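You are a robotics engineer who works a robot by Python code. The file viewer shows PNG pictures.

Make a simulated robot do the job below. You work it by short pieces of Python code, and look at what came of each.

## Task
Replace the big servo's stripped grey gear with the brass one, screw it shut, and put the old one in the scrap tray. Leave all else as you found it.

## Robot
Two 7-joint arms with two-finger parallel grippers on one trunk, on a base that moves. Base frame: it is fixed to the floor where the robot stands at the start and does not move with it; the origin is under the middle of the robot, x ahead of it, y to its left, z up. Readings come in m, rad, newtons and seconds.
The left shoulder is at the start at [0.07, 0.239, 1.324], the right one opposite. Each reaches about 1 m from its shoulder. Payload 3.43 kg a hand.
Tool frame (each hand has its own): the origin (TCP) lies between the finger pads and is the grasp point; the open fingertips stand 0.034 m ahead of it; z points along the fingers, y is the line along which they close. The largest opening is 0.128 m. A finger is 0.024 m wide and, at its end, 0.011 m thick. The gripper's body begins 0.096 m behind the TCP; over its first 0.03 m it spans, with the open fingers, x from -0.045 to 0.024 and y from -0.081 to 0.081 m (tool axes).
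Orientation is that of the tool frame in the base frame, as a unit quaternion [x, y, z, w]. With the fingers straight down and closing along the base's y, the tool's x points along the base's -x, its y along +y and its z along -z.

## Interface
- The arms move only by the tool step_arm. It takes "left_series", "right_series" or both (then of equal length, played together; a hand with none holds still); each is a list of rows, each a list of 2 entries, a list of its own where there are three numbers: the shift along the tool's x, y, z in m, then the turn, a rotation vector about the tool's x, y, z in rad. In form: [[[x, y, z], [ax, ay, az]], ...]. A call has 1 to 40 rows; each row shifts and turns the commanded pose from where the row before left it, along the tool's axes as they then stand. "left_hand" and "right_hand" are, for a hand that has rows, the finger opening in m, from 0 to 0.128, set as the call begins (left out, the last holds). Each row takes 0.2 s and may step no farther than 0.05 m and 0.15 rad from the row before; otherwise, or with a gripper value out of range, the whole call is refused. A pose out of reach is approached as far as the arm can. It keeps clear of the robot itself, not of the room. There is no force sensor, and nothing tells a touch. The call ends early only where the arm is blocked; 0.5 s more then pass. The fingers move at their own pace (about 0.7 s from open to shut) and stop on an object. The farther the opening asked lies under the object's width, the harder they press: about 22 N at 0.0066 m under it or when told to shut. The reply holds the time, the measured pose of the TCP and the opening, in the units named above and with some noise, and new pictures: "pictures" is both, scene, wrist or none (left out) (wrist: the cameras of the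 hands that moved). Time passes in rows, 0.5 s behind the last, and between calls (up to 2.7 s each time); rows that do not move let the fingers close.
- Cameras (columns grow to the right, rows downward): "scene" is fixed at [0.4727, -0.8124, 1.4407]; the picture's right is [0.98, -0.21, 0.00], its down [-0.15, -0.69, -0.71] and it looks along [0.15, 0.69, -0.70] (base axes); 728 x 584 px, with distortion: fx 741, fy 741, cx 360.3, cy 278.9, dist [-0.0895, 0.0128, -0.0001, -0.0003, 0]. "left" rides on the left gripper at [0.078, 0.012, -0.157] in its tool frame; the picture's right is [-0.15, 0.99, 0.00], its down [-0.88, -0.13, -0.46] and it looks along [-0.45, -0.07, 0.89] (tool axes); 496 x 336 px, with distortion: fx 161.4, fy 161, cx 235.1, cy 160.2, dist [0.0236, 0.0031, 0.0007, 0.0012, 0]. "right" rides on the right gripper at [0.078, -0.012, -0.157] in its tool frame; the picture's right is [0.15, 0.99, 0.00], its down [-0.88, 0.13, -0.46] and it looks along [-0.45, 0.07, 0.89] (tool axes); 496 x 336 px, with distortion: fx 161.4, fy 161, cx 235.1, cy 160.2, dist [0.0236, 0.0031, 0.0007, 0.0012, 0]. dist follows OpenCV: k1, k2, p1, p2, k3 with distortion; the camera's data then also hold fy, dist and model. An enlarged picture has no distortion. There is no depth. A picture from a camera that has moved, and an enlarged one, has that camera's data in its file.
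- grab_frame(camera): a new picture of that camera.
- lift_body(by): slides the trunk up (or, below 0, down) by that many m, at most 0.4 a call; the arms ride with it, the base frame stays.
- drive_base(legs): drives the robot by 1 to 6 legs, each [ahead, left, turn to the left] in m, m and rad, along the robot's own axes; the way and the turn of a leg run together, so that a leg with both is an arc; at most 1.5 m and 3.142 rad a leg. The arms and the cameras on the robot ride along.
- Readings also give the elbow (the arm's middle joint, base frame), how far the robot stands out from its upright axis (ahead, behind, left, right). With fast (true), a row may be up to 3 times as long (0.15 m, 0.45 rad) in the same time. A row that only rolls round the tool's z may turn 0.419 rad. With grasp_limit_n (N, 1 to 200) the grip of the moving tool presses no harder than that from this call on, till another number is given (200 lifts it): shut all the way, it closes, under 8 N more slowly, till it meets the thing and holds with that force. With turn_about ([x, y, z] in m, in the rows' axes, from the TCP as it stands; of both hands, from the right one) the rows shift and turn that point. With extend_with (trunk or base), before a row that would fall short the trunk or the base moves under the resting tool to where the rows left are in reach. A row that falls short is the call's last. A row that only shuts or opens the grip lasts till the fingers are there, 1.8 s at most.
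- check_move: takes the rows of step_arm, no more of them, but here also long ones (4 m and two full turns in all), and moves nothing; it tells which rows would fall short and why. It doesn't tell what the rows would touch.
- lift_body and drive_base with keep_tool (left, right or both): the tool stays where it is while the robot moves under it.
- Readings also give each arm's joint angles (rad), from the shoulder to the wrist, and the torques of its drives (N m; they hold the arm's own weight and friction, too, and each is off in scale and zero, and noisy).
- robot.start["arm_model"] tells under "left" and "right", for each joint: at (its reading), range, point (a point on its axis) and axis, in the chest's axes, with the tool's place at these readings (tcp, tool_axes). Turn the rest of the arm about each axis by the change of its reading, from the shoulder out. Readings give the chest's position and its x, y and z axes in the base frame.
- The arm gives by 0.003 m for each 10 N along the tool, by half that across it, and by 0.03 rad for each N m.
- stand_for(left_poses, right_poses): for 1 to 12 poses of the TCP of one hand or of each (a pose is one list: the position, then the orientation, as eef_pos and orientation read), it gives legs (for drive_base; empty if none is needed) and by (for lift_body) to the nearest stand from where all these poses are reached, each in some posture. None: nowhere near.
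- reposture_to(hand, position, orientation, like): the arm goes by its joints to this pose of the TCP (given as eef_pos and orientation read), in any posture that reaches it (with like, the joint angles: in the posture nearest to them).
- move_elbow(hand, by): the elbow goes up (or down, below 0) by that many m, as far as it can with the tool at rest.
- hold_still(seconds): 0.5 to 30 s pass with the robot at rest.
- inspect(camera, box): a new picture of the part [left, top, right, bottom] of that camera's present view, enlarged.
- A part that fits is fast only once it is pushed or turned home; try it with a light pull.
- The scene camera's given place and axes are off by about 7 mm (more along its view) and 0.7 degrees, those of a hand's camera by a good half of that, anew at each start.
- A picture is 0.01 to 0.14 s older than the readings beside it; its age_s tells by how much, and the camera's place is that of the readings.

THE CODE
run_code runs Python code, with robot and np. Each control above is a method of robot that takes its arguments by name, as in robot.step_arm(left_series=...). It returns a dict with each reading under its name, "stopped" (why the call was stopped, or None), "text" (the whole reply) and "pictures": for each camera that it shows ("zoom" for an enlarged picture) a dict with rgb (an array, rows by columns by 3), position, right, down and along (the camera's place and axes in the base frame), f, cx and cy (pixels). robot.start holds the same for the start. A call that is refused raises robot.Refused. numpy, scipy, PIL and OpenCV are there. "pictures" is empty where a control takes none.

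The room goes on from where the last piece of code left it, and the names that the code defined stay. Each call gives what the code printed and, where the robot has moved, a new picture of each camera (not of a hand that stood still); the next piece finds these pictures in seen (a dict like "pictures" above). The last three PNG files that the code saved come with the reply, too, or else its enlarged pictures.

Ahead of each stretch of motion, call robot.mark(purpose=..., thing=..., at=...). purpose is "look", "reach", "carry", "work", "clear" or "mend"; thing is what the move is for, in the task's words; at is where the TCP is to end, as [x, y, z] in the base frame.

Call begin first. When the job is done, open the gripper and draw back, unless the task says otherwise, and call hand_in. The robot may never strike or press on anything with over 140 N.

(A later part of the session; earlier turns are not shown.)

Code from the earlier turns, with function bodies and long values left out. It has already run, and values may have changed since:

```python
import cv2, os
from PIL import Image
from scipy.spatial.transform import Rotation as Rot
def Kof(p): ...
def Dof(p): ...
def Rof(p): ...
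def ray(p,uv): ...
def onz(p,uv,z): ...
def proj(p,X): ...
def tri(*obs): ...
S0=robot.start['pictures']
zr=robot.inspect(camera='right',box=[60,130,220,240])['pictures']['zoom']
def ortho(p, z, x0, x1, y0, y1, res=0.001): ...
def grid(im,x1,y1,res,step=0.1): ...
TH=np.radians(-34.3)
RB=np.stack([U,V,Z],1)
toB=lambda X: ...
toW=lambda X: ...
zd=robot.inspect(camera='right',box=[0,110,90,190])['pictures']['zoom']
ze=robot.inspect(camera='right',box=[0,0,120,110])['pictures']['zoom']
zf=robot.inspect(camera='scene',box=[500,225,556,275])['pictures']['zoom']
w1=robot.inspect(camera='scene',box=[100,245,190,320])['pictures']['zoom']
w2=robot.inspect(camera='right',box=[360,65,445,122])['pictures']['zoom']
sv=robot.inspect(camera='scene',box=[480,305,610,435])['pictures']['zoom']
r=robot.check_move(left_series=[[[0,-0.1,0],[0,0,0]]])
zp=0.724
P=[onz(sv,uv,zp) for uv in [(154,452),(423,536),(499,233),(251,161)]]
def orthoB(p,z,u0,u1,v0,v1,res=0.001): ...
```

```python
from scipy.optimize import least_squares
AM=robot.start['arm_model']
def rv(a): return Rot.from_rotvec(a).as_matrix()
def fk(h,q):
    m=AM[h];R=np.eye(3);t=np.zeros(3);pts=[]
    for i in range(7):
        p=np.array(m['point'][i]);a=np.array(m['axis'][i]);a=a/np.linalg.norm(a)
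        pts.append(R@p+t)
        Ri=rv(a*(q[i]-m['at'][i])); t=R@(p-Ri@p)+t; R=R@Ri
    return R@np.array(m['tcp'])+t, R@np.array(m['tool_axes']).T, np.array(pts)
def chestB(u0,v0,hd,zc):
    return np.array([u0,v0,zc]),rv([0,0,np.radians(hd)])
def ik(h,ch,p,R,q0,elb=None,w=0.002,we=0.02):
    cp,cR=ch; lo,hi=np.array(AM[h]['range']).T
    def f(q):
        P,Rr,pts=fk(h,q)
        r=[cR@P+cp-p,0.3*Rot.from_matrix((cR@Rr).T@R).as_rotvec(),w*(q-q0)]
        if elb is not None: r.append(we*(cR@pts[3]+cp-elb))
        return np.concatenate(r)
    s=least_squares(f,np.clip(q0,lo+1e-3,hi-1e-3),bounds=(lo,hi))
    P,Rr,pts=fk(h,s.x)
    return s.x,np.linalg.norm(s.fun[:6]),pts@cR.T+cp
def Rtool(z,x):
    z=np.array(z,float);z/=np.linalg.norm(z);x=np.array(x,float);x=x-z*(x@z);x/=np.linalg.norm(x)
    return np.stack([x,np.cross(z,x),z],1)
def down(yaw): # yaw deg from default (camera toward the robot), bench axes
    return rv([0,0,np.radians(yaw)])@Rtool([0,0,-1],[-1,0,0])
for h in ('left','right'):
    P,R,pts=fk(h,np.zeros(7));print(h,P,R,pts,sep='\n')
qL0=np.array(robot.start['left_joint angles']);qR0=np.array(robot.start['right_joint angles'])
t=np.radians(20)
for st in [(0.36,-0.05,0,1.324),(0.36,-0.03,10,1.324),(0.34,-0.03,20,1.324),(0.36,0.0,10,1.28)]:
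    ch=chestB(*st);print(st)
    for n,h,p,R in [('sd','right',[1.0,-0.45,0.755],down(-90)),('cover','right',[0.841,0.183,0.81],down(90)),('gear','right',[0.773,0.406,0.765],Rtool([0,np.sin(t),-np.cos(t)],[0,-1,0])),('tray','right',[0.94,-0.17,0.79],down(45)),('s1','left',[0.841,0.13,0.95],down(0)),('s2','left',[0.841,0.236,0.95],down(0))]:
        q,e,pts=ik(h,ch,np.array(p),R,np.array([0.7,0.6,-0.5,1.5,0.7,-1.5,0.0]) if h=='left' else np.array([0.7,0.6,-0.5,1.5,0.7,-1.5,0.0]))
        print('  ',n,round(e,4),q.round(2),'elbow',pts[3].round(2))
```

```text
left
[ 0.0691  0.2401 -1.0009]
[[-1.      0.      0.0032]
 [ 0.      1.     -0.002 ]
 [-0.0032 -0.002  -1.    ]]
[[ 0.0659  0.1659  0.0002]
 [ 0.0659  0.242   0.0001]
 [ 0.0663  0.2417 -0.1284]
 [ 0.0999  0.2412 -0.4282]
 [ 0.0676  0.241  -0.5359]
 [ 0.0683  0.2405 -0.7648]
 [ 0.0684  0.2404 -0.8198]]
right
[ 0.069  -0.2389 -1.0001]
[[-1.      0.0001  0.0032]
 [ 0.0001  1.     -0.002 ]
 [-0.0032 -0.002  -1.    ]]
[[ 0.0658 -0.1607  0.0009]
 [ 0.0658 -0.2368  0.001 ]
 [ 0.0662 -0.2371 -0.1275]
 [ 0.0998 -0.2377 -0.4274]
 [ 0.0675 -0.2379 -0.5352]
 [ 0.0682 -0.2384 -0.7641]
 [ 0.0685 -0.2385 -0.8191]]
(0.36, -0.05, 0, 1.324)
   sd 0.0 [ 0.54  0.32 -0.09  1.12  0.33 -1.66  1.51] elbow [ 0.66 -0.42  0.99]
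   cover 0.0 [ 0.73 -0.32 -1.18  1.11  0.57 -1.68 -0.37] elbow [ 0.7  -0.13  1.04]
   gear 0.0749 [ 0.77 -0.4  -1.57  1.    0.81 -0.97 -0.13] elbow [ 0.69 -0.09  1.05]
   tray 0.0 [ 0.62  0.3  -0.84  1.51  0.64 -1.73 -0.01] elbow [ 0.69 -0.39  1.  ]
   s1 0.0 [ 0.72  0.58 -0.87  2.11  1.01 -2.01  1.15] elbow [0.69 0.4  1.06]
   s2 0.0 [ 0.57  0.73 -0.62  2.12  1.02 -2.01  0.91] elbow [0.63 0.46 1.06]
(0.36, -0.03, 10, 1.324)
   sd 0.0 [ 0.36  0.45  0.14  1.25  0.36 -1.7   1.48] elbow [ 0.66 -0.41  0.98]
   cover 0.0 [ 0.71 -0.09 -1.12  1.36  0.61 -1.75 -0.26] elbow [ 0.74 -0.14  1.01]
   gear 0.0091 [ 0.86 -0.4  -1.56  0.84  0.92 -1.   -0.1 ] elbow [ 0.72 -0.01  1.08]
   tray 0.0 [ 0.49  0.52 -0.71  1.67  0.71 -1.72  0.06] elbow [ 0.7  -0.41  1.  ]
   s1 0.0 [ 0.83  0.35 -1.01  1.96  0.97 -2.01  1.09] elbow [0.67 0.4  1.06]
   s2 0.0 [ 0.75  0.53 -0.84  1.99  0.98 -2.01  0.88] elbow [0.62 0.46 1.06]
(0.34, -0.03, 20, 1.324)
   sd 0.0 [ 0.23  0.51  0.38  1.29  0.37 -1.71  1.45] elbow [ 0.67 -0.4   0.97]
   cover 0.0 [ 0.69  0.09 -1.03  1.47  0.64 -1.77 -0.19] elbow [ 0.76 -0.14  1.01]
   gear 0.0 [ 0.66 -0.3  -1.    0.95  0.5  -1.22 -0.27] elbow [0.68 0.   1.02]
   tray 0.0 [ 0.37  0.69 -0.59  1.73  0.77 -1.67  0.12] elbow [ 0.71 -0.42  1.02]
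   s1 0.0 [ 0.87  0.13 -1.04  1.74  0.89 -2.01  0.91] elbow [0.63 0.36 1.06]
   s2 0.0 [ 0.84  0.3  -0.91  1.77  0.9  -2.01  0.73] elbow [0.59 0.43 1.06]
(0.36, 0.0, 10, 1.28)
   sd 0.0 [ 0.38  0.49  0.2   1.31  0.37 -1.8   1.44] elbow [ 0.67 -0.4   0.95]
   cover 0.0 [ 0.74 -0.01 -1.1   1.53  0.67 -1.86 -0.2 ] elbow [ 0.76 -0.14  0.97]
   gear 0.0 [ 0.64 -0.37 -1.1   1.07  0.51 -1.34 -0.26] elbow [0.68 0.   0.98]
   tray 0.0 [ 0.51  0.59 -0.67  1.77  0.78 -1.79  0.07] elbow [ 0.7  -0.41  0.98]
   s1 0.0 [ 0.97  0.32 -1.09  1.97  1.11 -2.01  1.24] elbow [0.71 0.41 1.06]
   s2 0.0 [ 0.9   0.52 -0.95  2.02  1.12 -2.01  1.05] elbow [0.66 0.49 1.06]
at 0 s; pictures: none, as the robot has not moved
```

```python
def show(st,items):
    ch=chestB(*st);print(st);q={'left':qL0.copy(),'right':qR0.copy()}
    for n,h,p,R in items:
        qq,e,pts=ik(h,ch,np.array(p,float),R,q[h]);q[h]=qq
        print('  ',n,round(e,4),qq.round(2),'elbow',pts[3].round(2),'reach',round(np.linalg.norm(pts[5]-pts[1]),3))
def side(az,el=0): # fingers horizontal, azimuth deg from +u, camera below
    a=np.radians(az);e=np.radians(el);return Rtool([np.cos(a)*np.cos(e),np.sin(a)*np.cos(e),np.sin(e)],[0,0,-1])
for st in [(0.38,-0.33,0,1.324),(0.38,-0.33,-5,1.324),(0.40,-0.36,0,1.324)]:
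    show(st,[('pick','left',[1.0,-0.447,0.755],down(-90)),('hand','left',[0.88,-0.36,0.94],side(-50)),('take','right',[0.88,-0.36,0.995],down(-50+0))])
t=np.radians(15)
for st in [(0.31,-0.02,0,1.324),(0.33,-0.03,0,1.324),(0.33,-0.03,0,1.28)]:
    show(st,[('s1','right',[0.841,0.13,0.945],down(0)),('s2','right',[0.841,0.236,0.945],down(0)),('cover','left',[0.841,0.183,0.81],down(-90)),('tray','left',[0.93,-0.16,0.78],down(-90)),('gear','left',[0.773,0.406,0.765],Rtool([0,np.sin(t),-np.cos(t)],[0,-1,0]))])
zt=robot.inspect(camera='left',box=[0,140,60,220])['pictures']['zoom']
for uv in [(0,146),(24,173),(12,187),(0,182)]: print(toB(onz(S0['left'],uv,0.735)))
```

```text
(0.38, -0.33, 0, 1.324)
   pick 0.0001 [ 0.85 -0.23 -1.07  0.72  0.64 -1.42 -0.73] elbow [ 0.77 -0.21  1.07] reach 0.739
   hand 0.0 [ 0.    0.36 -0.66  1.96  0.96 -0.21 -0.66] elbow [0.47 0.04 0.92] reach 0.485
   take 0.0 [ 0.97  0.29 -1.09  1.95  1.1  -2.01  2.28] elbow [ 0.8  -0.66  1.1 ] reach 0.49
(0.38, -0.33, -5, 1.324)
   pick 0.0001 [ 0.83 -0.1  -1.07  0.88  0.67 -1.47 -0.65] elbow [ 0.78 -0.19  1.05] reach 0.721
   hand 0.0 [-0.07  0.39 -0.58  2.01  0.88 -0.19 -0.59] elbow [0.48 0.05 0.92] reach 0.472
   take 0.0 [ 0.99  0.19 -1.11  1.88  1.07 -2.01  2.22] elbow [ 0.78 -0.66  1.1 ] reach 0.511
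(0.4, -0.36, 0, 1.324)
   pick 0.0 [ 0.81 -0.11 -1.12  0.96  0.67 -1.49 -0.65] elbow [ 0.78 -0.19  1.04] reach 0.71
   hand 0.0 [-0.02  0.47 -0.7   2.02  0.9  -0.14 -0.56] elbow [0.49 0.06 0.93] reach 0.469
   take 0.0 [ 0.98  0.23 -1.13  1.96  1.1  -2.01  2.36] elbow [ 0.83 -0.67  1.1 ] reach 0.486
(0.31, -0.02, 0, 1.324)
   s1 0.0 [ 0.95 -0.12 -1.14  1.44  0.85 -1.9   1.29] elbow [ 0.73 -0.18  1.09] reach 0.622
   s2 0.0 [ 1.02 -0.37 -1.17  1.07  0.81 -1.78  1.25] elbow [ 0.71 -0.07  1.13] reach 0.693
   cover 0.0 [ 0.65  0.59 -1.    1.76  0.85 -1.65 -0.65] elbow [0.62 0.44 1.04] reach 0.543
   tray 0.0001 [ 0.91 -0.26 -1.13  0.71  0.71 -1.44 -0.68] elbow [0.7  0.08 1.09] reach 0.74
   gear 0.0 [ 0.16 -0.05  0.4   1.8  -0.37 -1.81  1.06] elbow [0.48 0.21 0.91] reach 0.531
(0.33, -0.03, 0, 1.324)
   s1 0.0 [ 0.93 -0.14 -1.15  1.47  0.84 -1.92  1.34] elbow [ 0.74 -0.18  1.09] reach 0.613
   s2 0.0 [ 0.99 -0.39 -1.18  1.11  0.8  -1.8   1.29] elbow [ 0.73 -0.08  1.13] reach 0.687
   cover 0.0 [ 0.63  0.63 -1.01  1.82  0.85 -1.65 -0.63] elbow [0.62 0.44 1.04] reach 0.526
   tray 0.0 [ 0.86 -0.19 -1.15  0.89  0.7  -1.5  -0.61] elbow [0.72 0.1  1.07] reach 0.72
   gear 0.0 [ 0.12 -0.03  0.41  1.84 -0.33 -1.82  1.06] elbow [0.48 0.21 0.9 ] reach 0.519
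(0.33, -0.03, 0, 1.28)
   s1 0.0 [ 0.99 -0.15 -1.13  1.51  0.91 -1.98  1.38] elbow [ 0.76 -0.18  1.06] reach 0.605
   s2 0.0 [ 1.06 -0.39 -1.16  1.15  0.86 -1.86  1.33] elbow [ 0.74 -0.08  1.1 ] reach 0.679
   cover 0.0 [ 0.66  0.64 -0.96  1.9   0.9  -1.75 -0.6 ] elbow [0.63 0.45 1.01] reach 0.504
   tray 0.0 [ 0.89 -0.16 -1.13  1.01  0.72 -1.6  -0.57] elbow [0.73 0.11 1.03] reach 0.702
   gear 0.0 [ 0.15 -0.02  0.4   1.94 -0.34 -1.95  1.03] elbow [0.49 0.22 0.86] reach 0.492
[ 0.7495 -0.0628  0.735 ]
[ 0.8044 -0.0281  0.735 ]
[ 0.8586 -0.0535  0.735 ]
[ 0.8527 -0.074   0.735 ]
at 0 s; pictures: 023_zoom.png
```

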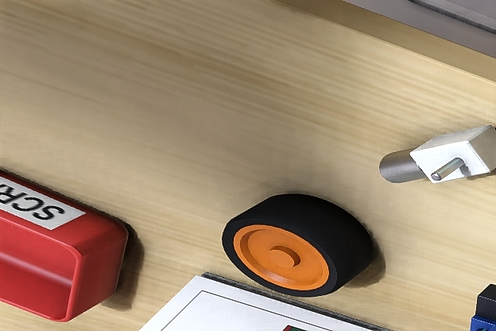

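```python
ST=dict(robot.start)
def upd(r):
    for k,v in r.items():
        if k not in('pictures','text'): ST[k]=v
    return r
def pose(h):
    return toB(ST[h+'_eef_pos']), RB.T@Rot.from_quat(ST[h+'_orientation']).as_matrix()
def rep(hs=('left','right')):
    print('t',ST['time'],'stopped',ST['stopped'])
    for h in hs:
        p,R=pose(h);print(h,'p',p,'z',R[:,2].round(3),'x',R[:,0].round(3),'w',ST[h+'_width'],'elb',toB(ST[h+'_elbow']).round(3),'\n   q',ST[h+'_joint angles'],'tau',ST[h+'_joint torques'])
def leg_to(u,v,hd):
    x,y,h=ST['robot x, y, heading'];d=toW([u,v,0])[:2]-[x,y];th=TH+np.radians(hd)-h
    d=rv([0,0,-h-th/2])[:2,:2]@d
    s=1 if abs(th)<1e-6 else (th/2)/np.sin(th/2)
    return [float(d[0]*s),float(d[1]*s),float(th)]
def mark(purpose,thing,pB): robot.mark(purpose=purpose,thing=thing,at=[float(a) for a in toW(pB)])
L=leg_to(0.39,-0.37,0);print(L)
mark('reach','screwdriver',[0.99,-0.365,0.898])
r=upd(robot.drive_base(legs=[L]));print(r['text']);rep()
print(toB(list(ST['robot x, y, heading'][:2])+[0]),np.degrees(ST['robot x, y, heading'][2]-TH))
```

```text
[0.2675836486057884, -0.47356807645128923, -0.599647933434055]
time: 3.3
left_eef_pos: [0.6049, -0.8607, 0.8985]
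left_orientation: [0.299, 0.954, 0.001, -0.001]
left_width: 0.1279
left_joint angles: [0.731, 0.033, -0.747, 1.499, 0.546, -2.002, 0.838]
left_joint torques: [27.52, -4.37, 4.84, 6.99, 0.01, 0.04, 0.02]
left_elbow: [0.547, -0.546, 1.0208]
right_eef_pos: [0.1662, -1.0783, 1.0292]
right_orientation: [0.3, 0.954, 0.001, -0.001]
right_width: 0.1282
right_joint angles: [0.368, 1.429, -0.48, 2.396, 1.4, -1.593, 0.88]
right_joint torques: [8.35, 20.3, 7.74, -0.15, -0.21, 0.13, -0.04]
right_elbow: [-0.1689, -1.135, 1.262]
trunk travel left (down, up): [-0.805, 0.135]
robot x, y, heading: [0.1115, -0.522, -0.604]
stands out: [0.66, 0.299, 0.314, 0.742]
chest position: [0.11, -0.5232, 1.3243]
chest axes: [[0.8207, -0.5714, -0.0026], [0.5714, 0.8207, 0.0008], [0.0016, -0.0021, 1.0]]
t 3.3 stopped None
left p [ 0.9847 -0.3701  0.8985] z [-0.002  0.001 -1.   ] x [-1.     0.009  0.003] w 0.1279 elb [ 0.76  -0.143  1.021] 
   q [0.731, 0.033, -0.747, 1.499, 0.546, -2.002, 0.838] tau [27.52, -4.37, 4.84, 6.99, 0.01, 0.04, 0.02]
right p [ 0.7449 -0.7971  1.0292] z [-0.002  0.001 -1.   ] x [-1.     0.011  0.003] w 0.1282 elb [ 0.5   -1.033  1.262] 
   q [0.368, 1.429, -0.48, 2.396, 1.4, -1.593, 0.88] tau [8.35, 20.3, 7.74, -0.15, -0.21, 0.13, -0.04]
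[ 0.3863 -0.3684  0.    ] -0.3066508259017245
at 3 s; pictures: scene, right, left
```

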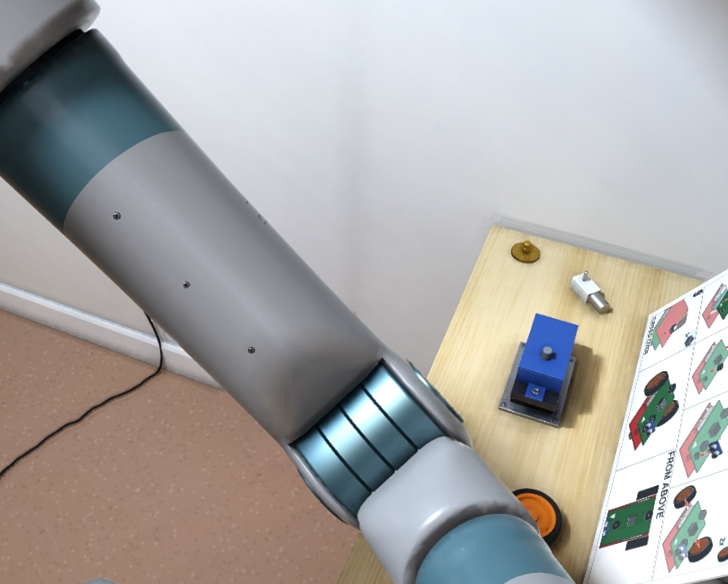

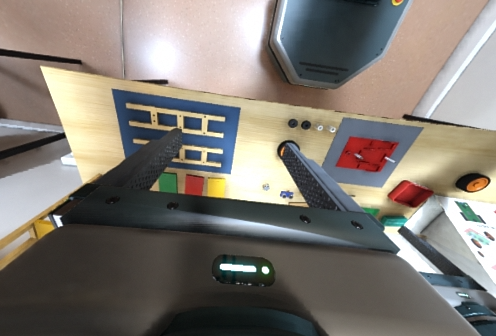

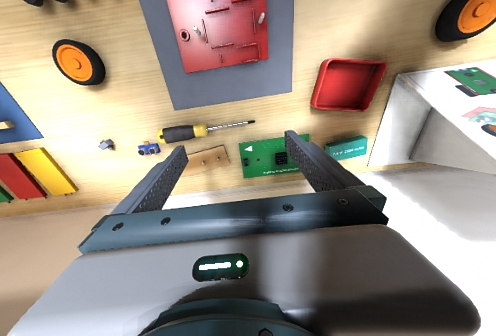

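```python
S1=dict(seen)
a1=robot.inspect(camera='left',box=[150,95,265,165])['pictures']['zoom']
a2=robot.inspect(camera='left',box=[220,100,275,140])['pictures']['zoom']
Image.fromarray(cv2.resize(a1['rgb'],None,fx=2,fy=2,interpolation=cv2.INTER_CUBIC)).save('a1.png')
Image.fromarray(a2['rgb']).save('a2.png')
Image.fromarray(grid(orthoB(S1['left'],0.718,0.7,1.2,-0.8,0.05,0.0007),1.2,0.05,0.0007,0.05)).save('o.png')
```

```text
at 3 s; pictures: a1.png, a2.png, o.png
```

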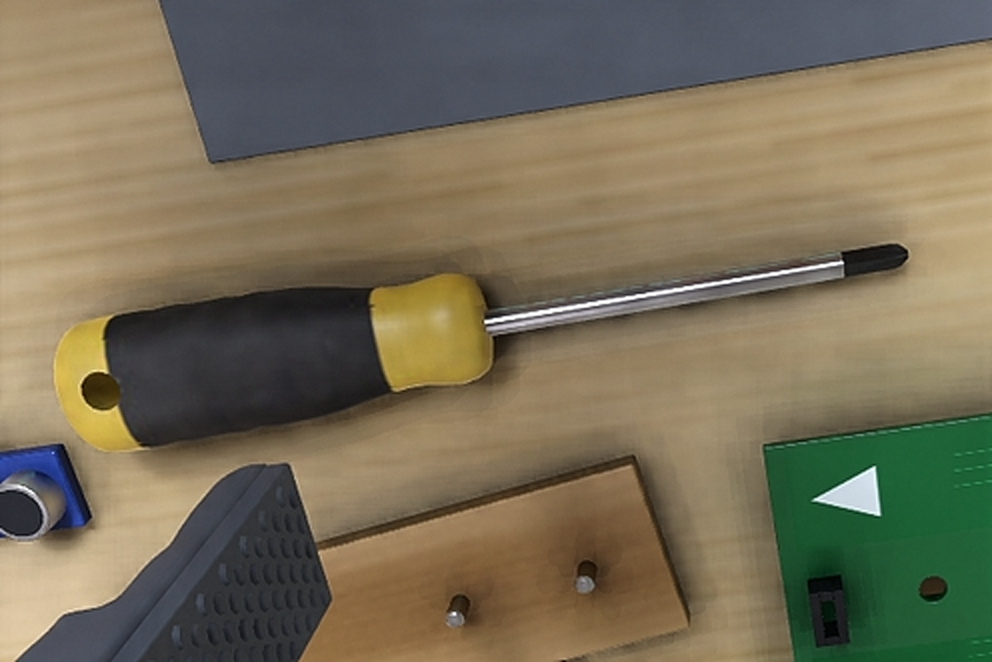

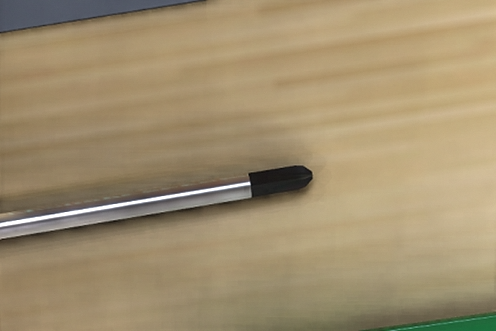

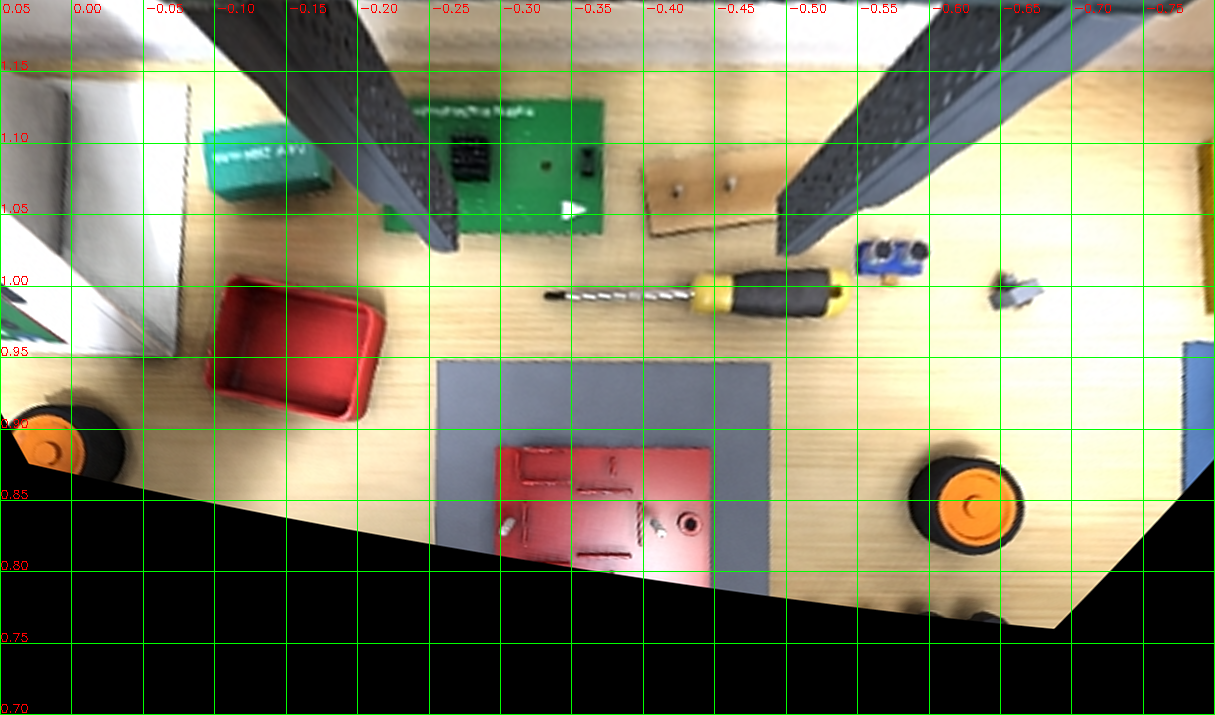

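```python
b1=robot.inspect(camera='right',box=[315,105,435,195])['pictures']['zoom']
Image.fromarray(cv2.resize(b1['rgb'],None,fx=2,fy=2,interpolation=cv2.INTER_CUBIC)).save('b1.png')
b2=robot.inspect(camera='left',box=[155,0,305,115])['pictures']['zoom']
Image.fromarray(cv2.resize(b2['rgb'],None,fx=2,fy=2,interpolation=cv2.INTER_CUBIC)).save('b2.png')
h2=lambda u,v:((u+.5)/2-.5,(v+.5)/2-.5)
for n,a,b in [('tip',h2(909,254),(462,263)),('band',h2(844,264),(439,253)),('neck',h2(487,323),(316,192)),('mat',h2(212,162),(263,91)),('hole',h2(100,391),(151,118)),('wood',h2(635,457),(346,241))]:
    X,e=tri((a1,a),(zd,b));print(n,toB(X),e)
```

```text
tip [ 0.9926 -0.3289  0.7253] [0.0008, 0.0008]
band [ 0.9915 -0.3446  0.7291] [0.0007, 0.0007]
neck [ 0.9898 -0.4278  0.7391] [0.001, 0.001]
mat [ 0.9462 -0.4852  0.7273] [0.0006, 0.0006]
hole [ 0.9867 -0.515   0.7567] [0.0009, 0.0009]
wood [ 1.0321 -0.4023  0.7271] [0.0005, 0.0005]
at 3 s; pictures: b1.png, b2.png
```

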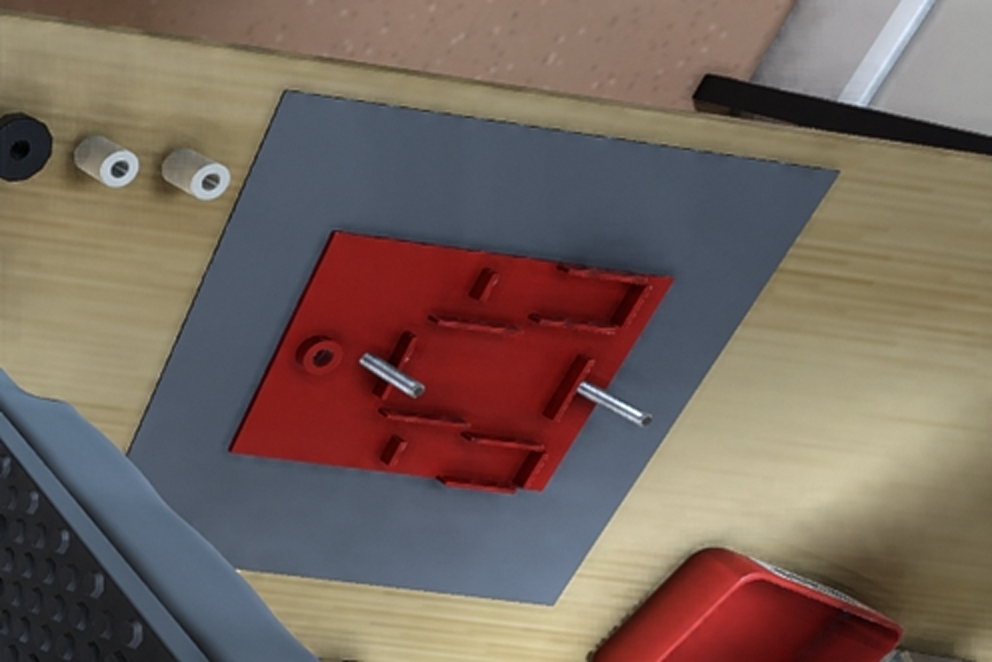

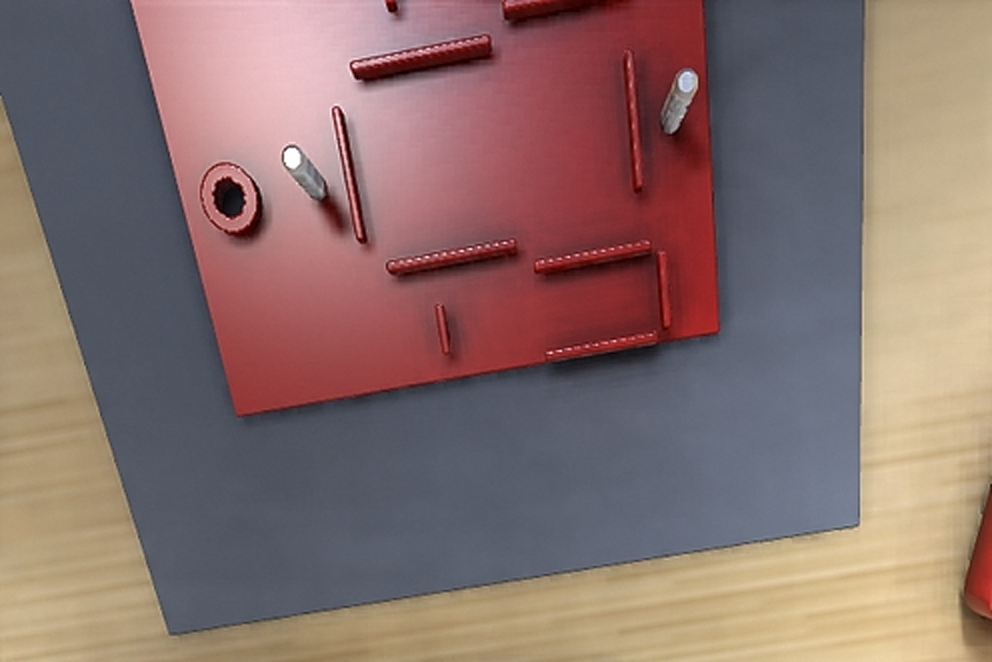

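```python
for n,a,b in [('matR',h2(859,525),h2(554,605)),('redL',h2(239,416),h2(230,450)),('redR',h2(719,332),h2(542,490)),('pin',h2(686,81),h2(647,420))]:
    X,e=tri((b2,a),(b1,b));print(n,toB(X),e)
from scipy.spatial.transform import Slerp
CMD={h:pose(h) for h in ('left','right')}
def ang(R1,R2): return np.linalg.norm(Rot.from_matrix(R1.T@R2).as_rotvec())
def dense(start,wps,blend=0.0):
    # densely sampled path through waypoints, corners rounded by smoothing
    P=[start[0]];Q=[start[1]]
    for p,R in wps:
        p=np.array(p,float);p0,R0=P[-1],Q[-1];w=Rot.from_matrix(R0.T@R).as_rotvec()
        n=max(2,int(max(np.linalg.norm(p-p0)/0.002,np.linalg.norm(w)/0.006)))
        for i in range(1,n+1): P.append(p0+(p-p0)*i/n);Q.append(R0@rv(w*i/n))
    P=np.array(P)
    k=int(blend/0.002)
    if k>0 and len(wps)>1:
        Ps=P.copy()
        for i in range(len(P)):
            m=min(k,i,len(P)-1-i);Ps[i]=P[i-m:i+m+1].mean(0)
        P=Ps
    return P,Q
def plan(start,wps,vl=0.04,va=0.13,blend=0.03,n=None,ease=True):
    P,Q=dense(start,wps,blend)
    c=np.concatenate([[0],np.cumsum([max(np.linalg.norm(P[i+1]-P[i])/vl,ang(Q[i],Q[i+1])/va,1e-9) for i in range(len(P)-1)])])
    need=max(1,int(np.ceil(c[-1]+(1 if ease and c[-1]>1.5 else 0))))
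    if n is None: n=need
    w=np.ones(n)
    if ease and n>=3: w[0]=w[-1]=0.5
    s=np.cumsum(w)/w.sum()*c[-1];out=[]
    for x in s:
        i=min(max(np.searchsorted(c,x)-1,0),len(P)-2);f=np.clip((x-c[i])/(c[i+1]-c[i]),0,1)
        out.append((P[i]+(P[i+1]-P[i])*f,Q[i]@rv(Rot.from_matrix(Q[i].T@Q[i+1]).as_rotvec()*f)))
    return out
def rows_of(start,poses):
    p,R=start;rows=[]
    for p2,R2 in poses:
        rows.append([[float(a) for a in R.T@(p2-p)],[float(a) for a in Rot.from_matrix(R.T@R2).as_rotvec()]]);p,R=p2,R2
    return rows
LOG=[]
def play(seq,width=None,check=True,quiet=False,**kw):
    a={}
    n=max(len(v) for v in seq.values())
    for h,ps in seq.items():
        ps=list(ps)+[ps[-1]]*(n-len(ps));a[h+'_series']=rows_of(CMD[h],ps)
    if check:
        c=robot.check_move(**a)
        if 'every row is in reach' not in c['text']:
            print('CHECK:',c['text']);raise RuntimeError('not in reach')
    for h,w in (width or {}).items(): a[h+'_hand']=w
    r=upd(robot.step_arm(**a,**kw))
    for h,ps in seq.items():
        CMD[h]=ps[-1];p,R=pose(h)
        if not quiet: print(h,'rows',n,'err mm',((p-CMD[h][0])*1000).round(1),'rot',Rot.from_matrix(R@CMD[h][1].T).as_rotvec().round(4))
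    LOG.append((dict(ST),{h:CMD[h] for h in CMD}))
    if r['stopped']: print('STOPPED',r['text'])
    if not quiet: rep(tuple(seq))
    return r
def go(h,wps,w=None,vl=0.04,va=0.13,blend=0.03,**kw):
    return play({h:plan(CMD[h],wps,vl,va,blend)},None if w is None else {h:w},**kw)
def grip(h,w,n=1,**kw): return play({h:[CMD[h]]*n},{h:w},check=False,**kw)
mark('reach','screwdriver',[0.99,-0.442,0.757])
go('left',[([0.988,-0.442,0.83],down(-90))],w=0.052);
```

```text
matR [ 0.9461 -0.2512  0.713 ] [0.0039, 0.0039]
redL [ 0.8841 -0.4449  0.716 ] [0.0033, 0.0033]
redR [ 0.8847 -0.294   0.7148] [0.0036, 0.0036]
pin [ 0.8319 -0.3046  0.747 ] [0.0033, 0.0033]
left rows 14 err mm [-0.8 -1.8  0.1] rot [ 0.0053 -0.0028  0.0044]
t 7.3 stopped None
left p [ 0.9872 -0.4438  0.8301] z [ 0.003  0.005 -1.   ] x [-0.004  1.     0.005] w 0.0519 elb [ 0.808 -0.152  1.084] 
   q [0.948, 0.031, -1.267, 1.232, 0.89, -1.59, -0.463] tau [28.38, -3.65, 7.92, 5.73, 0.05, -0.15, 0.1]
at 7 s; pictures: scene, left
```

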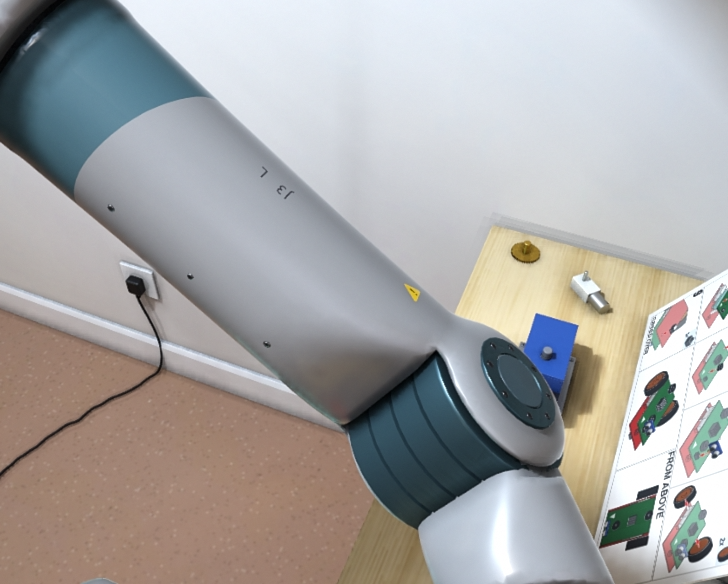

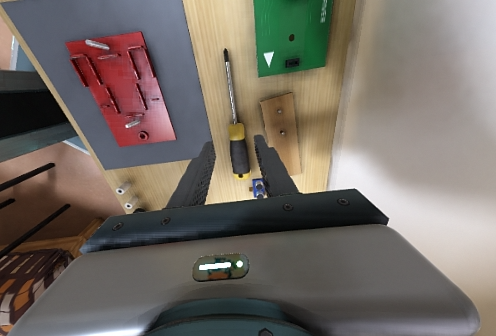

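```python
def zoom(cam,box,name=None,k=2):
    z=robot.inspect(camera=cam,box=[int(round(b)) for b in box])['pictures']['zoom']
    if k!=1:
        z=dict(z);z['rgb']=cv2.resize(z['rgb'],None,fx=k,fy=k,interpolation=cv2.INTER_CUBIC)
        z['f']=z['f']*k;z['cx']=(z['cx']+.5)*k-.5;z['cy']=(z['cy']+.5)*k-.5
    z['cam']=cam;z['st']=dict(ST)
    if name: Image.fromarray(z['rgb']).save(name+'.png')
    return z
c1=zoom('left',[170,40,320,140],'c1')
c2=zoom('left',[185,110,305,190],'c2')
```

```text
at 7 s; pictures: c1.png, c2.png
```

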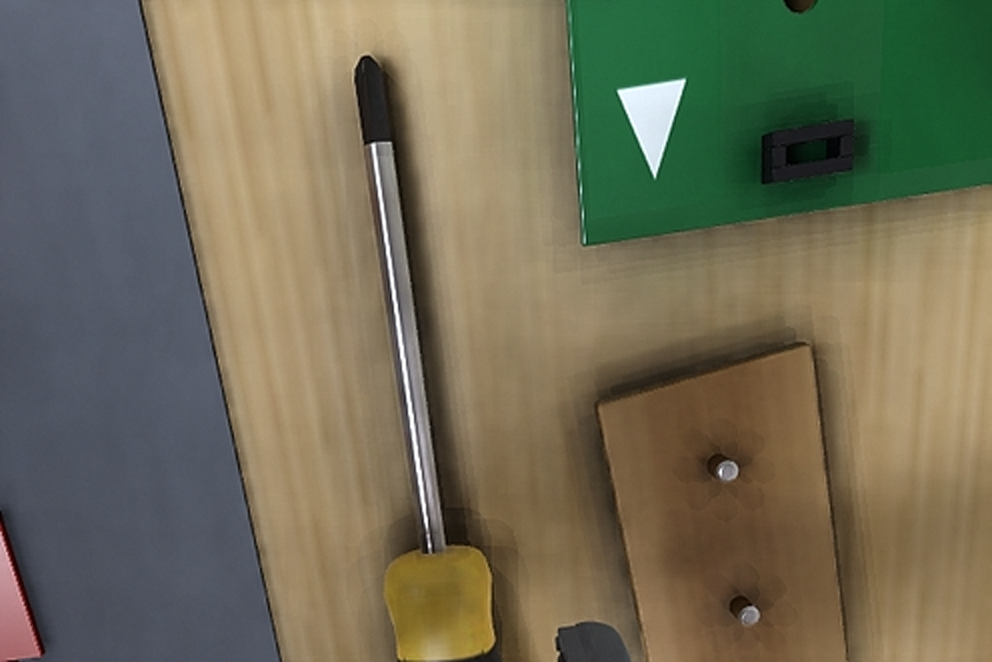

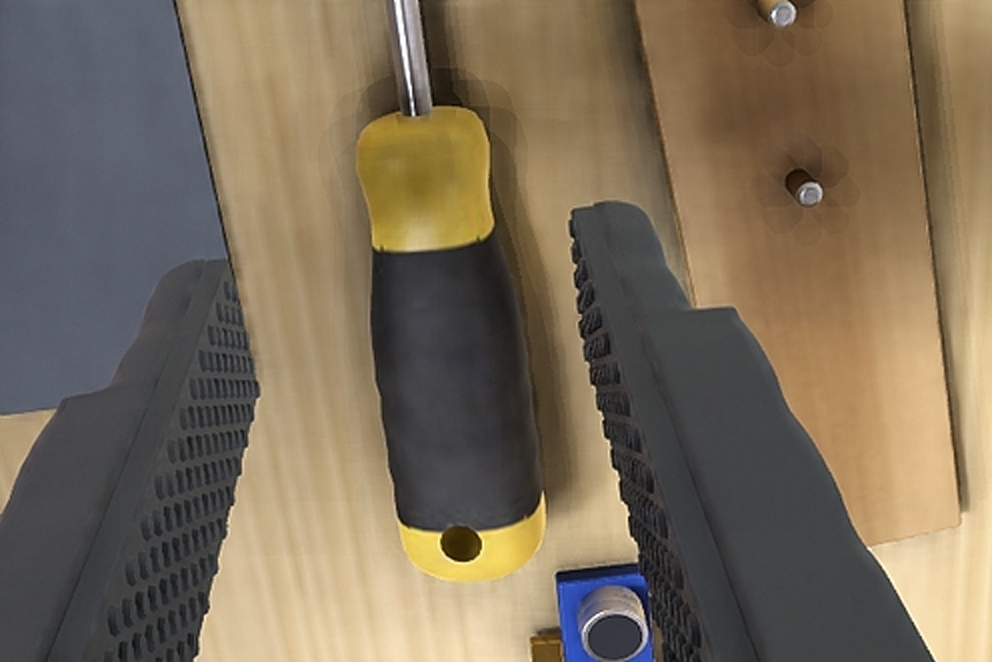

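```python
for n,a,c,b in [('tip',h2(909,254),c1,(366,56)),('band',h2(844,264),c1,(379,143)),('neck',h2(487,323),c1,(433,551)),('tri',h2(811,500),c1,(655,179)),('pcb',h2(764,445),c1,(584,245)),('wood',h2(635,458),c1,(598,405)),('wood2',h2(689,624),c1,(808,344)),('hole',h2(100,391),c2,(461,544))]:
    X,e=tri((a1,a),(c,b));print(n,toB(X),e)
for n,uv in dict(end=(478,581),wl=(384,420),wr=(533,400),cl=(357,160),cr=(490,145),nl=(371,235),nr=(492,215),yb=(433,250)).items(): print(n,toB(onz(c2,uv,0.736)))
```

```text
tip [ 0.9904 -0.3307  0.732 ] [0.0005, 0.0005]
band [ 0.9905 -0.3457  0.7319] [0.0004, 0.0004]
neck [ 0.9895 -0.4287  0.7392] [0.0001, 0.0001]
tri [ 1.0439 -0.3607  0.7422] [0.0002, 0.0002]
pcb [ 1.0295 -0.3702  0.7383] [0.0003, 0.0003]
wood [ 1.0309 -0.4028  0.7307] [0.0005, 0.0005]
wood2 [ 1.0759 -0.3964  0.737 ] [0.0001, 0.0001]
hole [ 0.9864 -0.5132  0.7569] [0.0006, 0.0006]
end [ 0.9877 -0.5361  0.736 ]
wl [ 0.9731 -0.4928  0.736 ]
wr [ 1.0048 -0.4927  0.736 ]
cl [ 0.9767 -0.4366  0.736 ]
cr [ 1.0024 -0.4374  0.736 ]
nl [ 0.977  -0.4519  0.736 ]
nr [ 1.0011 -0.4513  0.736 ]
yb [ 0.9886 -0.4568  0.736 ]
at 7 s; pictures: none, as the robot has not moved
```

```python
import time
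t0=time.time()
for i in range(4):
    r=robot.grab_frame(camera='left');p=r['pictures']['left'];print(p['position'],p['along'],p['right'],p['age_s'])
print(r.keys(),r['text'],time.time()-t0)
def mosaic(cam,box,k=4):
    # undistorted sharp picture made of enlarged tiles
    W,H=(728,584) if cam=='scene' else (496,336)
    l,t,rr,b=box;tw,th=W/k,H/k;tiles=[]
    nx=int(np.ceil((rr-l)/(tw*0.85)));ny=int(np.ceil((b-t)/(th*0.85)))
    for y in np.linspace(t,max(t,b-th),ny):
        for x in np.linspace(l,max(l,rr-tw),nx):
            tiles.append(robot.inspect(camera=cam,box=[int(x),int(y),min(W,int(x+tw)),min(H,int(y+th))])['pictures']['zoom'])
    f=np.median([z['f'] for z in tiles])
    ex=np.array([[-z['cx']/z['f'],-z['cy']/z['f'],(z['rgb'].shape[1]-1-z['cx'])/z['f'],(z['rgb'].shape[0]-1-z['cy'])/z['f']] for z in tiles])
    cx,cy=-ex[:,0].min()*f,-ex[:,1].min()*f;Wm,Hm=int(ex[:,2].max()*f+cx),int(ex[:,3].max()*f+cy)
    acc=np.zeros((Hm,Wm,3),'f4');ws=np.zeros((Hm,Wm),'f4')
    for z in tiles:
        s=f/z['f'];M=np.array([[s,0,cx-s*z['cx']],[0,s,cy-s*z['cy']]]);h,w=z['rgb'].shape[:2]
        wt=np.outer(np.minimum(np.arange(h),np.arange(h)[::-1]),np.minimum(np.arange(w),np.arange(w)[::-1])).astype('f4')
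        wt=cv2.warpAffine(wt,M,(Wm,Hm));acc+=cv2.warpAffine(z['rgb'].astype('f4'),M,(Wm,Hm),flags=cv2.INTER_CUBIC,borderMode=cv2.BORDER_REPLICATE)*wt[...,None];ws+=wt
    m={a:np.mean([z[a] for z in tiles],0) for a in ('position','right','down','along')}
    m.update(f=f,cx=cx,cy=cy,rgb=np.clip(acc/np.maximum(ws,1e-6)[...,None],0,255).astype('u1'),cam=cam,st=dict(ST))
    return m
t0=time.time()
mL2=mosaic('left',[20,0,380,215],3);mR1=mosaic('right',[100,80,496,240],4);print(time.time()-t0,mL2['rgb'].shape,mR1['rgb'].shape)
Image.fromarray(mL2['rgb']).save('m1.png');Image.fromarray(mR1['rgb']).save('m2.png')
```

```text
[ 0.6175 -0.8655  0.987 ] [-0.3043 -0.3332 -0.8924] [ 0.7358 -0.6771  0.002 ] 0.1
[ 0.6175 -0.8655  0.987 ] [-0.3043 -0.3332 -0.8924] [ 0.7358 -0.6771  0.002 ] 0.1
[ 0.6175 -0.8655  0.987 ] [-0.3043 -0.3332 -0.8924] [ 0.7358 -0.6771  0.002 ] 0.1
[ 0.6175 -0.8655  0.987 ] [-0.3043 -0.3332 -0.8924] [ 0.7358 -0.6771  0.002 ] 0.1
dict_keys(['stopped', 'text', 'taken', 'pictures']) taken 1.4490127563476562
11.833582639694214 (629, 1059, 3) (629, 1522, 3)
at 7 s; pictures: m1.png, m2.png
```

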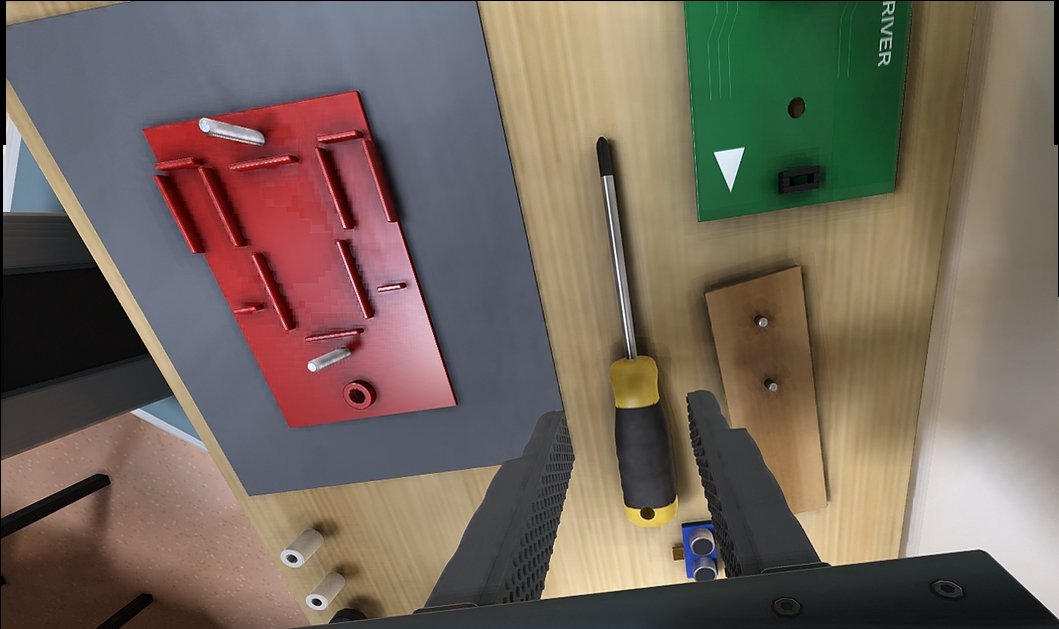

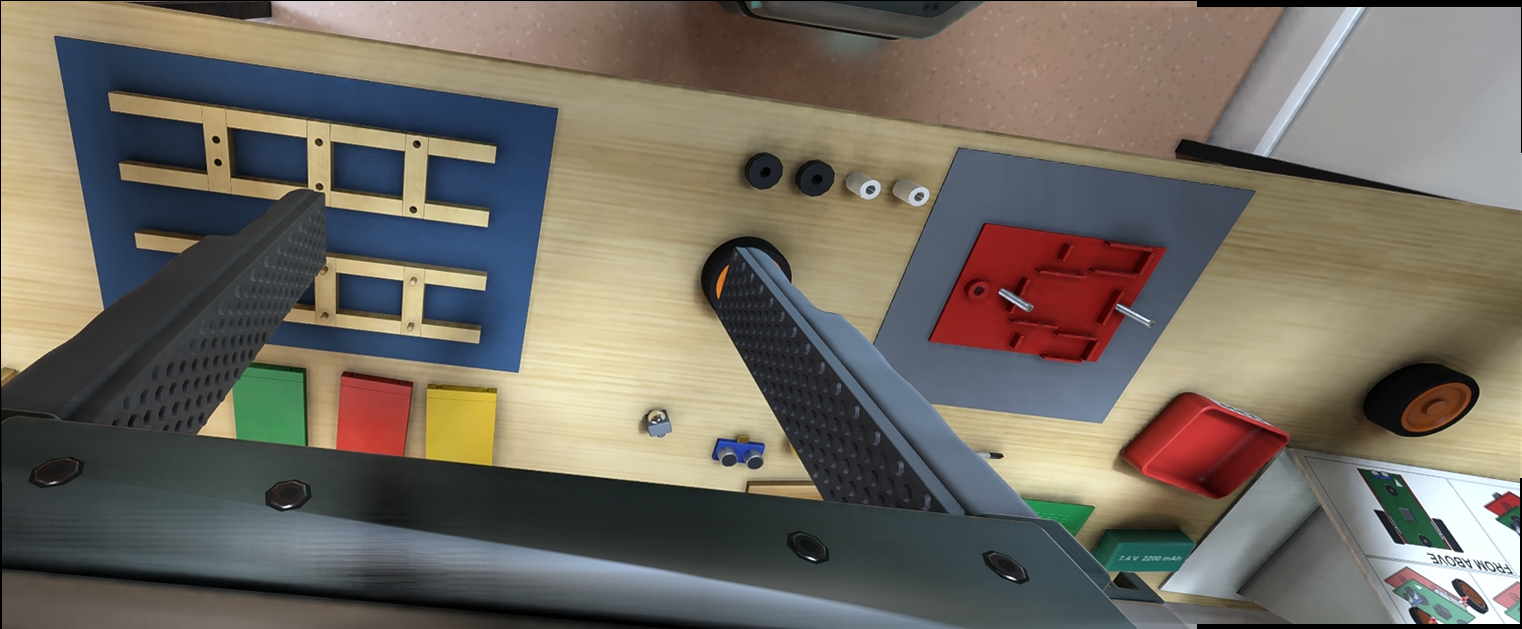

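```python
def patch(p,X,half=0.012,res=0.0002):
    n=int(round(half/res));g=np.arange(-n,n+1)*res
    A,B=np.meshgrid(-g,-g,indexing='ij')
    P=toW(np.stack([X[0]+A,X[1]+B,np.full_like(A,X[2])],-1).reshape(-1,3))
    if ((toW(X)-p['position'])@p['along'])<0.03: return None
    uv=proj(p,P).reshape(2*n+1,2*n+1,2).astype('f4');H,W=p['rgb'].shape[:2]
    c=uv[n//2:-n//2,n//2:-n//2]
    if c[...,0].min()<0 or c[...,1].min()<0 or c[...,0].max()>W-1 or c[...,1].max()>H-1: return None
    return cv2.remap(np.ascontiguousarray(p['rgb']),uv[...,0],uv[...,1],cv2.INTER_CUBIC,borderMode=cv2.BORDER_REPLICATE)
def gr(im):
    g=cv2.GaussianBlur(np.log(im.astype('f4')+20),(0,0),2.0)
    return np.concatenate([cv2.Sobel(g,cv2.CV_32F,1,0),cv2.Sobel(g,cv2.CV_32F,0,1)],2)
def match(ref,p,X,th=0.007,sr=0.012,res=0.0002,Xp=None):
    Xp=X if Xp is None else Xp
    T=patch(ref,X,th,res);I=patch(p,Xp,th+sr,res)
    if T is None or I is None: return None
    a,b=gr(I),gr(T)
    num=sum(cv2.matchTemplate(a[...,i].copy(),b[...,i].copy(),cv2.TM_CCORR) for i in range(6))
    den=np.sqrt(np.maximum(cv2.matchTemplate((a**2).sum(2),np.ones(b.shape[:2],'f4'),cv2.TM_CCORR),1e-6)*(b**2).sum())
    s=num/den;i,j=np.unravel_index(s.argmax(),s.shape);n=(s.shape[0]-1)/2
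    if min(i,j)==0 or max(i,j)==s.shape[0]-1: return None
    di=0.5*(s[i-1,j]-s[i+1,j])/(s[i-1,j]-2*s[i,j]+s[i+1,j]);dj=0.5*(s[i,j-1]-s[i,j+1])/(s[i,j-1]-2*s[i,j]+s[i,j+1])
    Y=np.array(Xp)+[-(i+di-n)*res,-(j+dj-n)*res,0]
    return proj(p,toW(Y)),float(s[i,j]),Y
VIEWS={}  # name -> (picture, camera, pose id)
def addv(n,p,cam,pid): VIEWS[n]=(p,cam,pid)
for n,p,cam,pid in [('a1',a1,'left','L1'),('b2',b2,'left','L1'),('fL1',S1['left'],'left','L1'),('mL2',mL2,'left','L2'),('mR1',mR1,'right','R1'),('zd',zd,'right','R0'),('ze',ze,'right','R0'),('zr',zr,'right','R0'),('fR0',S0['right'],'right','R0')]: addv(n,p,cam,pid)
OBS={}   # feature -> {view: uv}
def feature(name,refv,uv,z,views,minscore=0.72,**kw):
    ref=VIEWS[refv][0];X=toB(onz(ref,uv,z));o={refv:np.array(uv,float)};seenp={VIEWS[refv][2]};msg=[]
    for v in views:
        if VIEWS[v][2] in seenp: continue
        m=match(ref,VIEWS[v][0],X,**kw)
        if m and m[1]>minscore: o[v]=m[0];seenp.add(VIEWS[v][2]);msg.append('%s %.2f %s'%(v,m[1],((m[2]-X)[:2]*1000).round(1)))
    OBS[name]=o;print(name,X,msg)
vs=['a1','b2','mL2','mR1','zd','ze','zr','fL1','fR0']
for n,rv_,uv,z in [('mat_fr','mL2',(250,495),.724),('mat_fl','mR1',(1255,191),.724),('mat_br','a1',h2(212,162),.724),('mat_bl','b2',(859,525),.724),('red_fl','mL2',(143,129),.727),('red_bl','mL2',(359,92),.727),('red_br','mL2',(456,405),.727),('red_fr','mL2',(289,427),.727),('ring','mL2',(358,394),.730),('tri','mL2',(730,168),.738),('pcb','mL2',(699,221),.738),('pcbh','mL2',(796,107),.738),('pcb2','mL2',(894,193),.738),('wood','mL2',(706,292),.731),('wood2','mL2',(801,266),.731),('sp1','mL2',(292,559),.742),('sp2','mL2',(317,602),.742),('tip','mL2',(604,150),.73),('hole','mL2',(648,514),.755)]:
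    feature(n,rv_,uv,z,vs,minscore=0.6)
```

```text
mat_fr [ 0.7383 -0.4834  0.724 ] ['ze 0.86 [-4.5 -3.4]']
mat_fl [ 0.7259 -0.2628  0.724 ] []
mat_br [ 0.9467 -0.4858  0.724 ] ['zd 0.84 [ 1.6 -1.9]']
mat_bl [1.2093 0.0991 0.724 ] []
red_fl [ 0.7881 -0.2981  0.727 ] []
red_bl [ 0.8888 -0.2993  0.727 ] ['b2 0.73 [0.2 0.5]']
red_br [ 0.8865 -0.4437  0.727 ] ['b2 0.61 [ 0.6 -0.6]']
red_fr [ 0.7864 -0.4426  0.727 ] ['fR0 0.63 [-4.5 -2.5]']
ring [ 0.8359 -0.4286  0.73  ] ['b2 0.84 [ 1.3 -0.6]', 'zd 0.65 [ 3.6 -2.4]']
tri [ 1.0449 -0.3516  0.738 ] ['a1 0.96 [1.2 0.2]', 'zd 0.73 [3.  0.9]']
pcb [ 1.0296 -0.3704  0.738 ] ['a1 0.75 [-0.8  0.4]', 'zd 0.62 [-0.6  2.8]']
pcbh [ 1.0736 -0.3336  0.738 ] ['a1 0.72 [1.1 0.8]']
pcb2 [ 1.1176 -0.3719  0.738 ] ['fL1 0.68 [-3.2  0.3]']
wood [ 1.0314 -0.4029  0.731 ] ['a1 0.78 [ 1.4 -0.1]']
wood2 [ 1.0787 -0.3975  0.731 ] ['a1 0.78 [1.7 0.1]']
sp1 [ 0.759  -0.5231  0.742 ] ['mR1 0.77 [0.6 2.9]']
sp2 [ 0.7591 -0.559   0.742 ] ['mR1 0.76 [0.8 2.9]']
tip [ 0.9907 -0.336   0.73  ] ['a1 0.84 [0.7 0.6]', 'mR1 0.67 [-9.2 -8.2]']
hole [ 0.9866 -0.5144  0.755 ] ['a1 0.86 [ 1.  -1.3]', 'zd 0.64 [ 2.7 -3.5]']
at 7 s; pictures: none, as the robot has not moved
```

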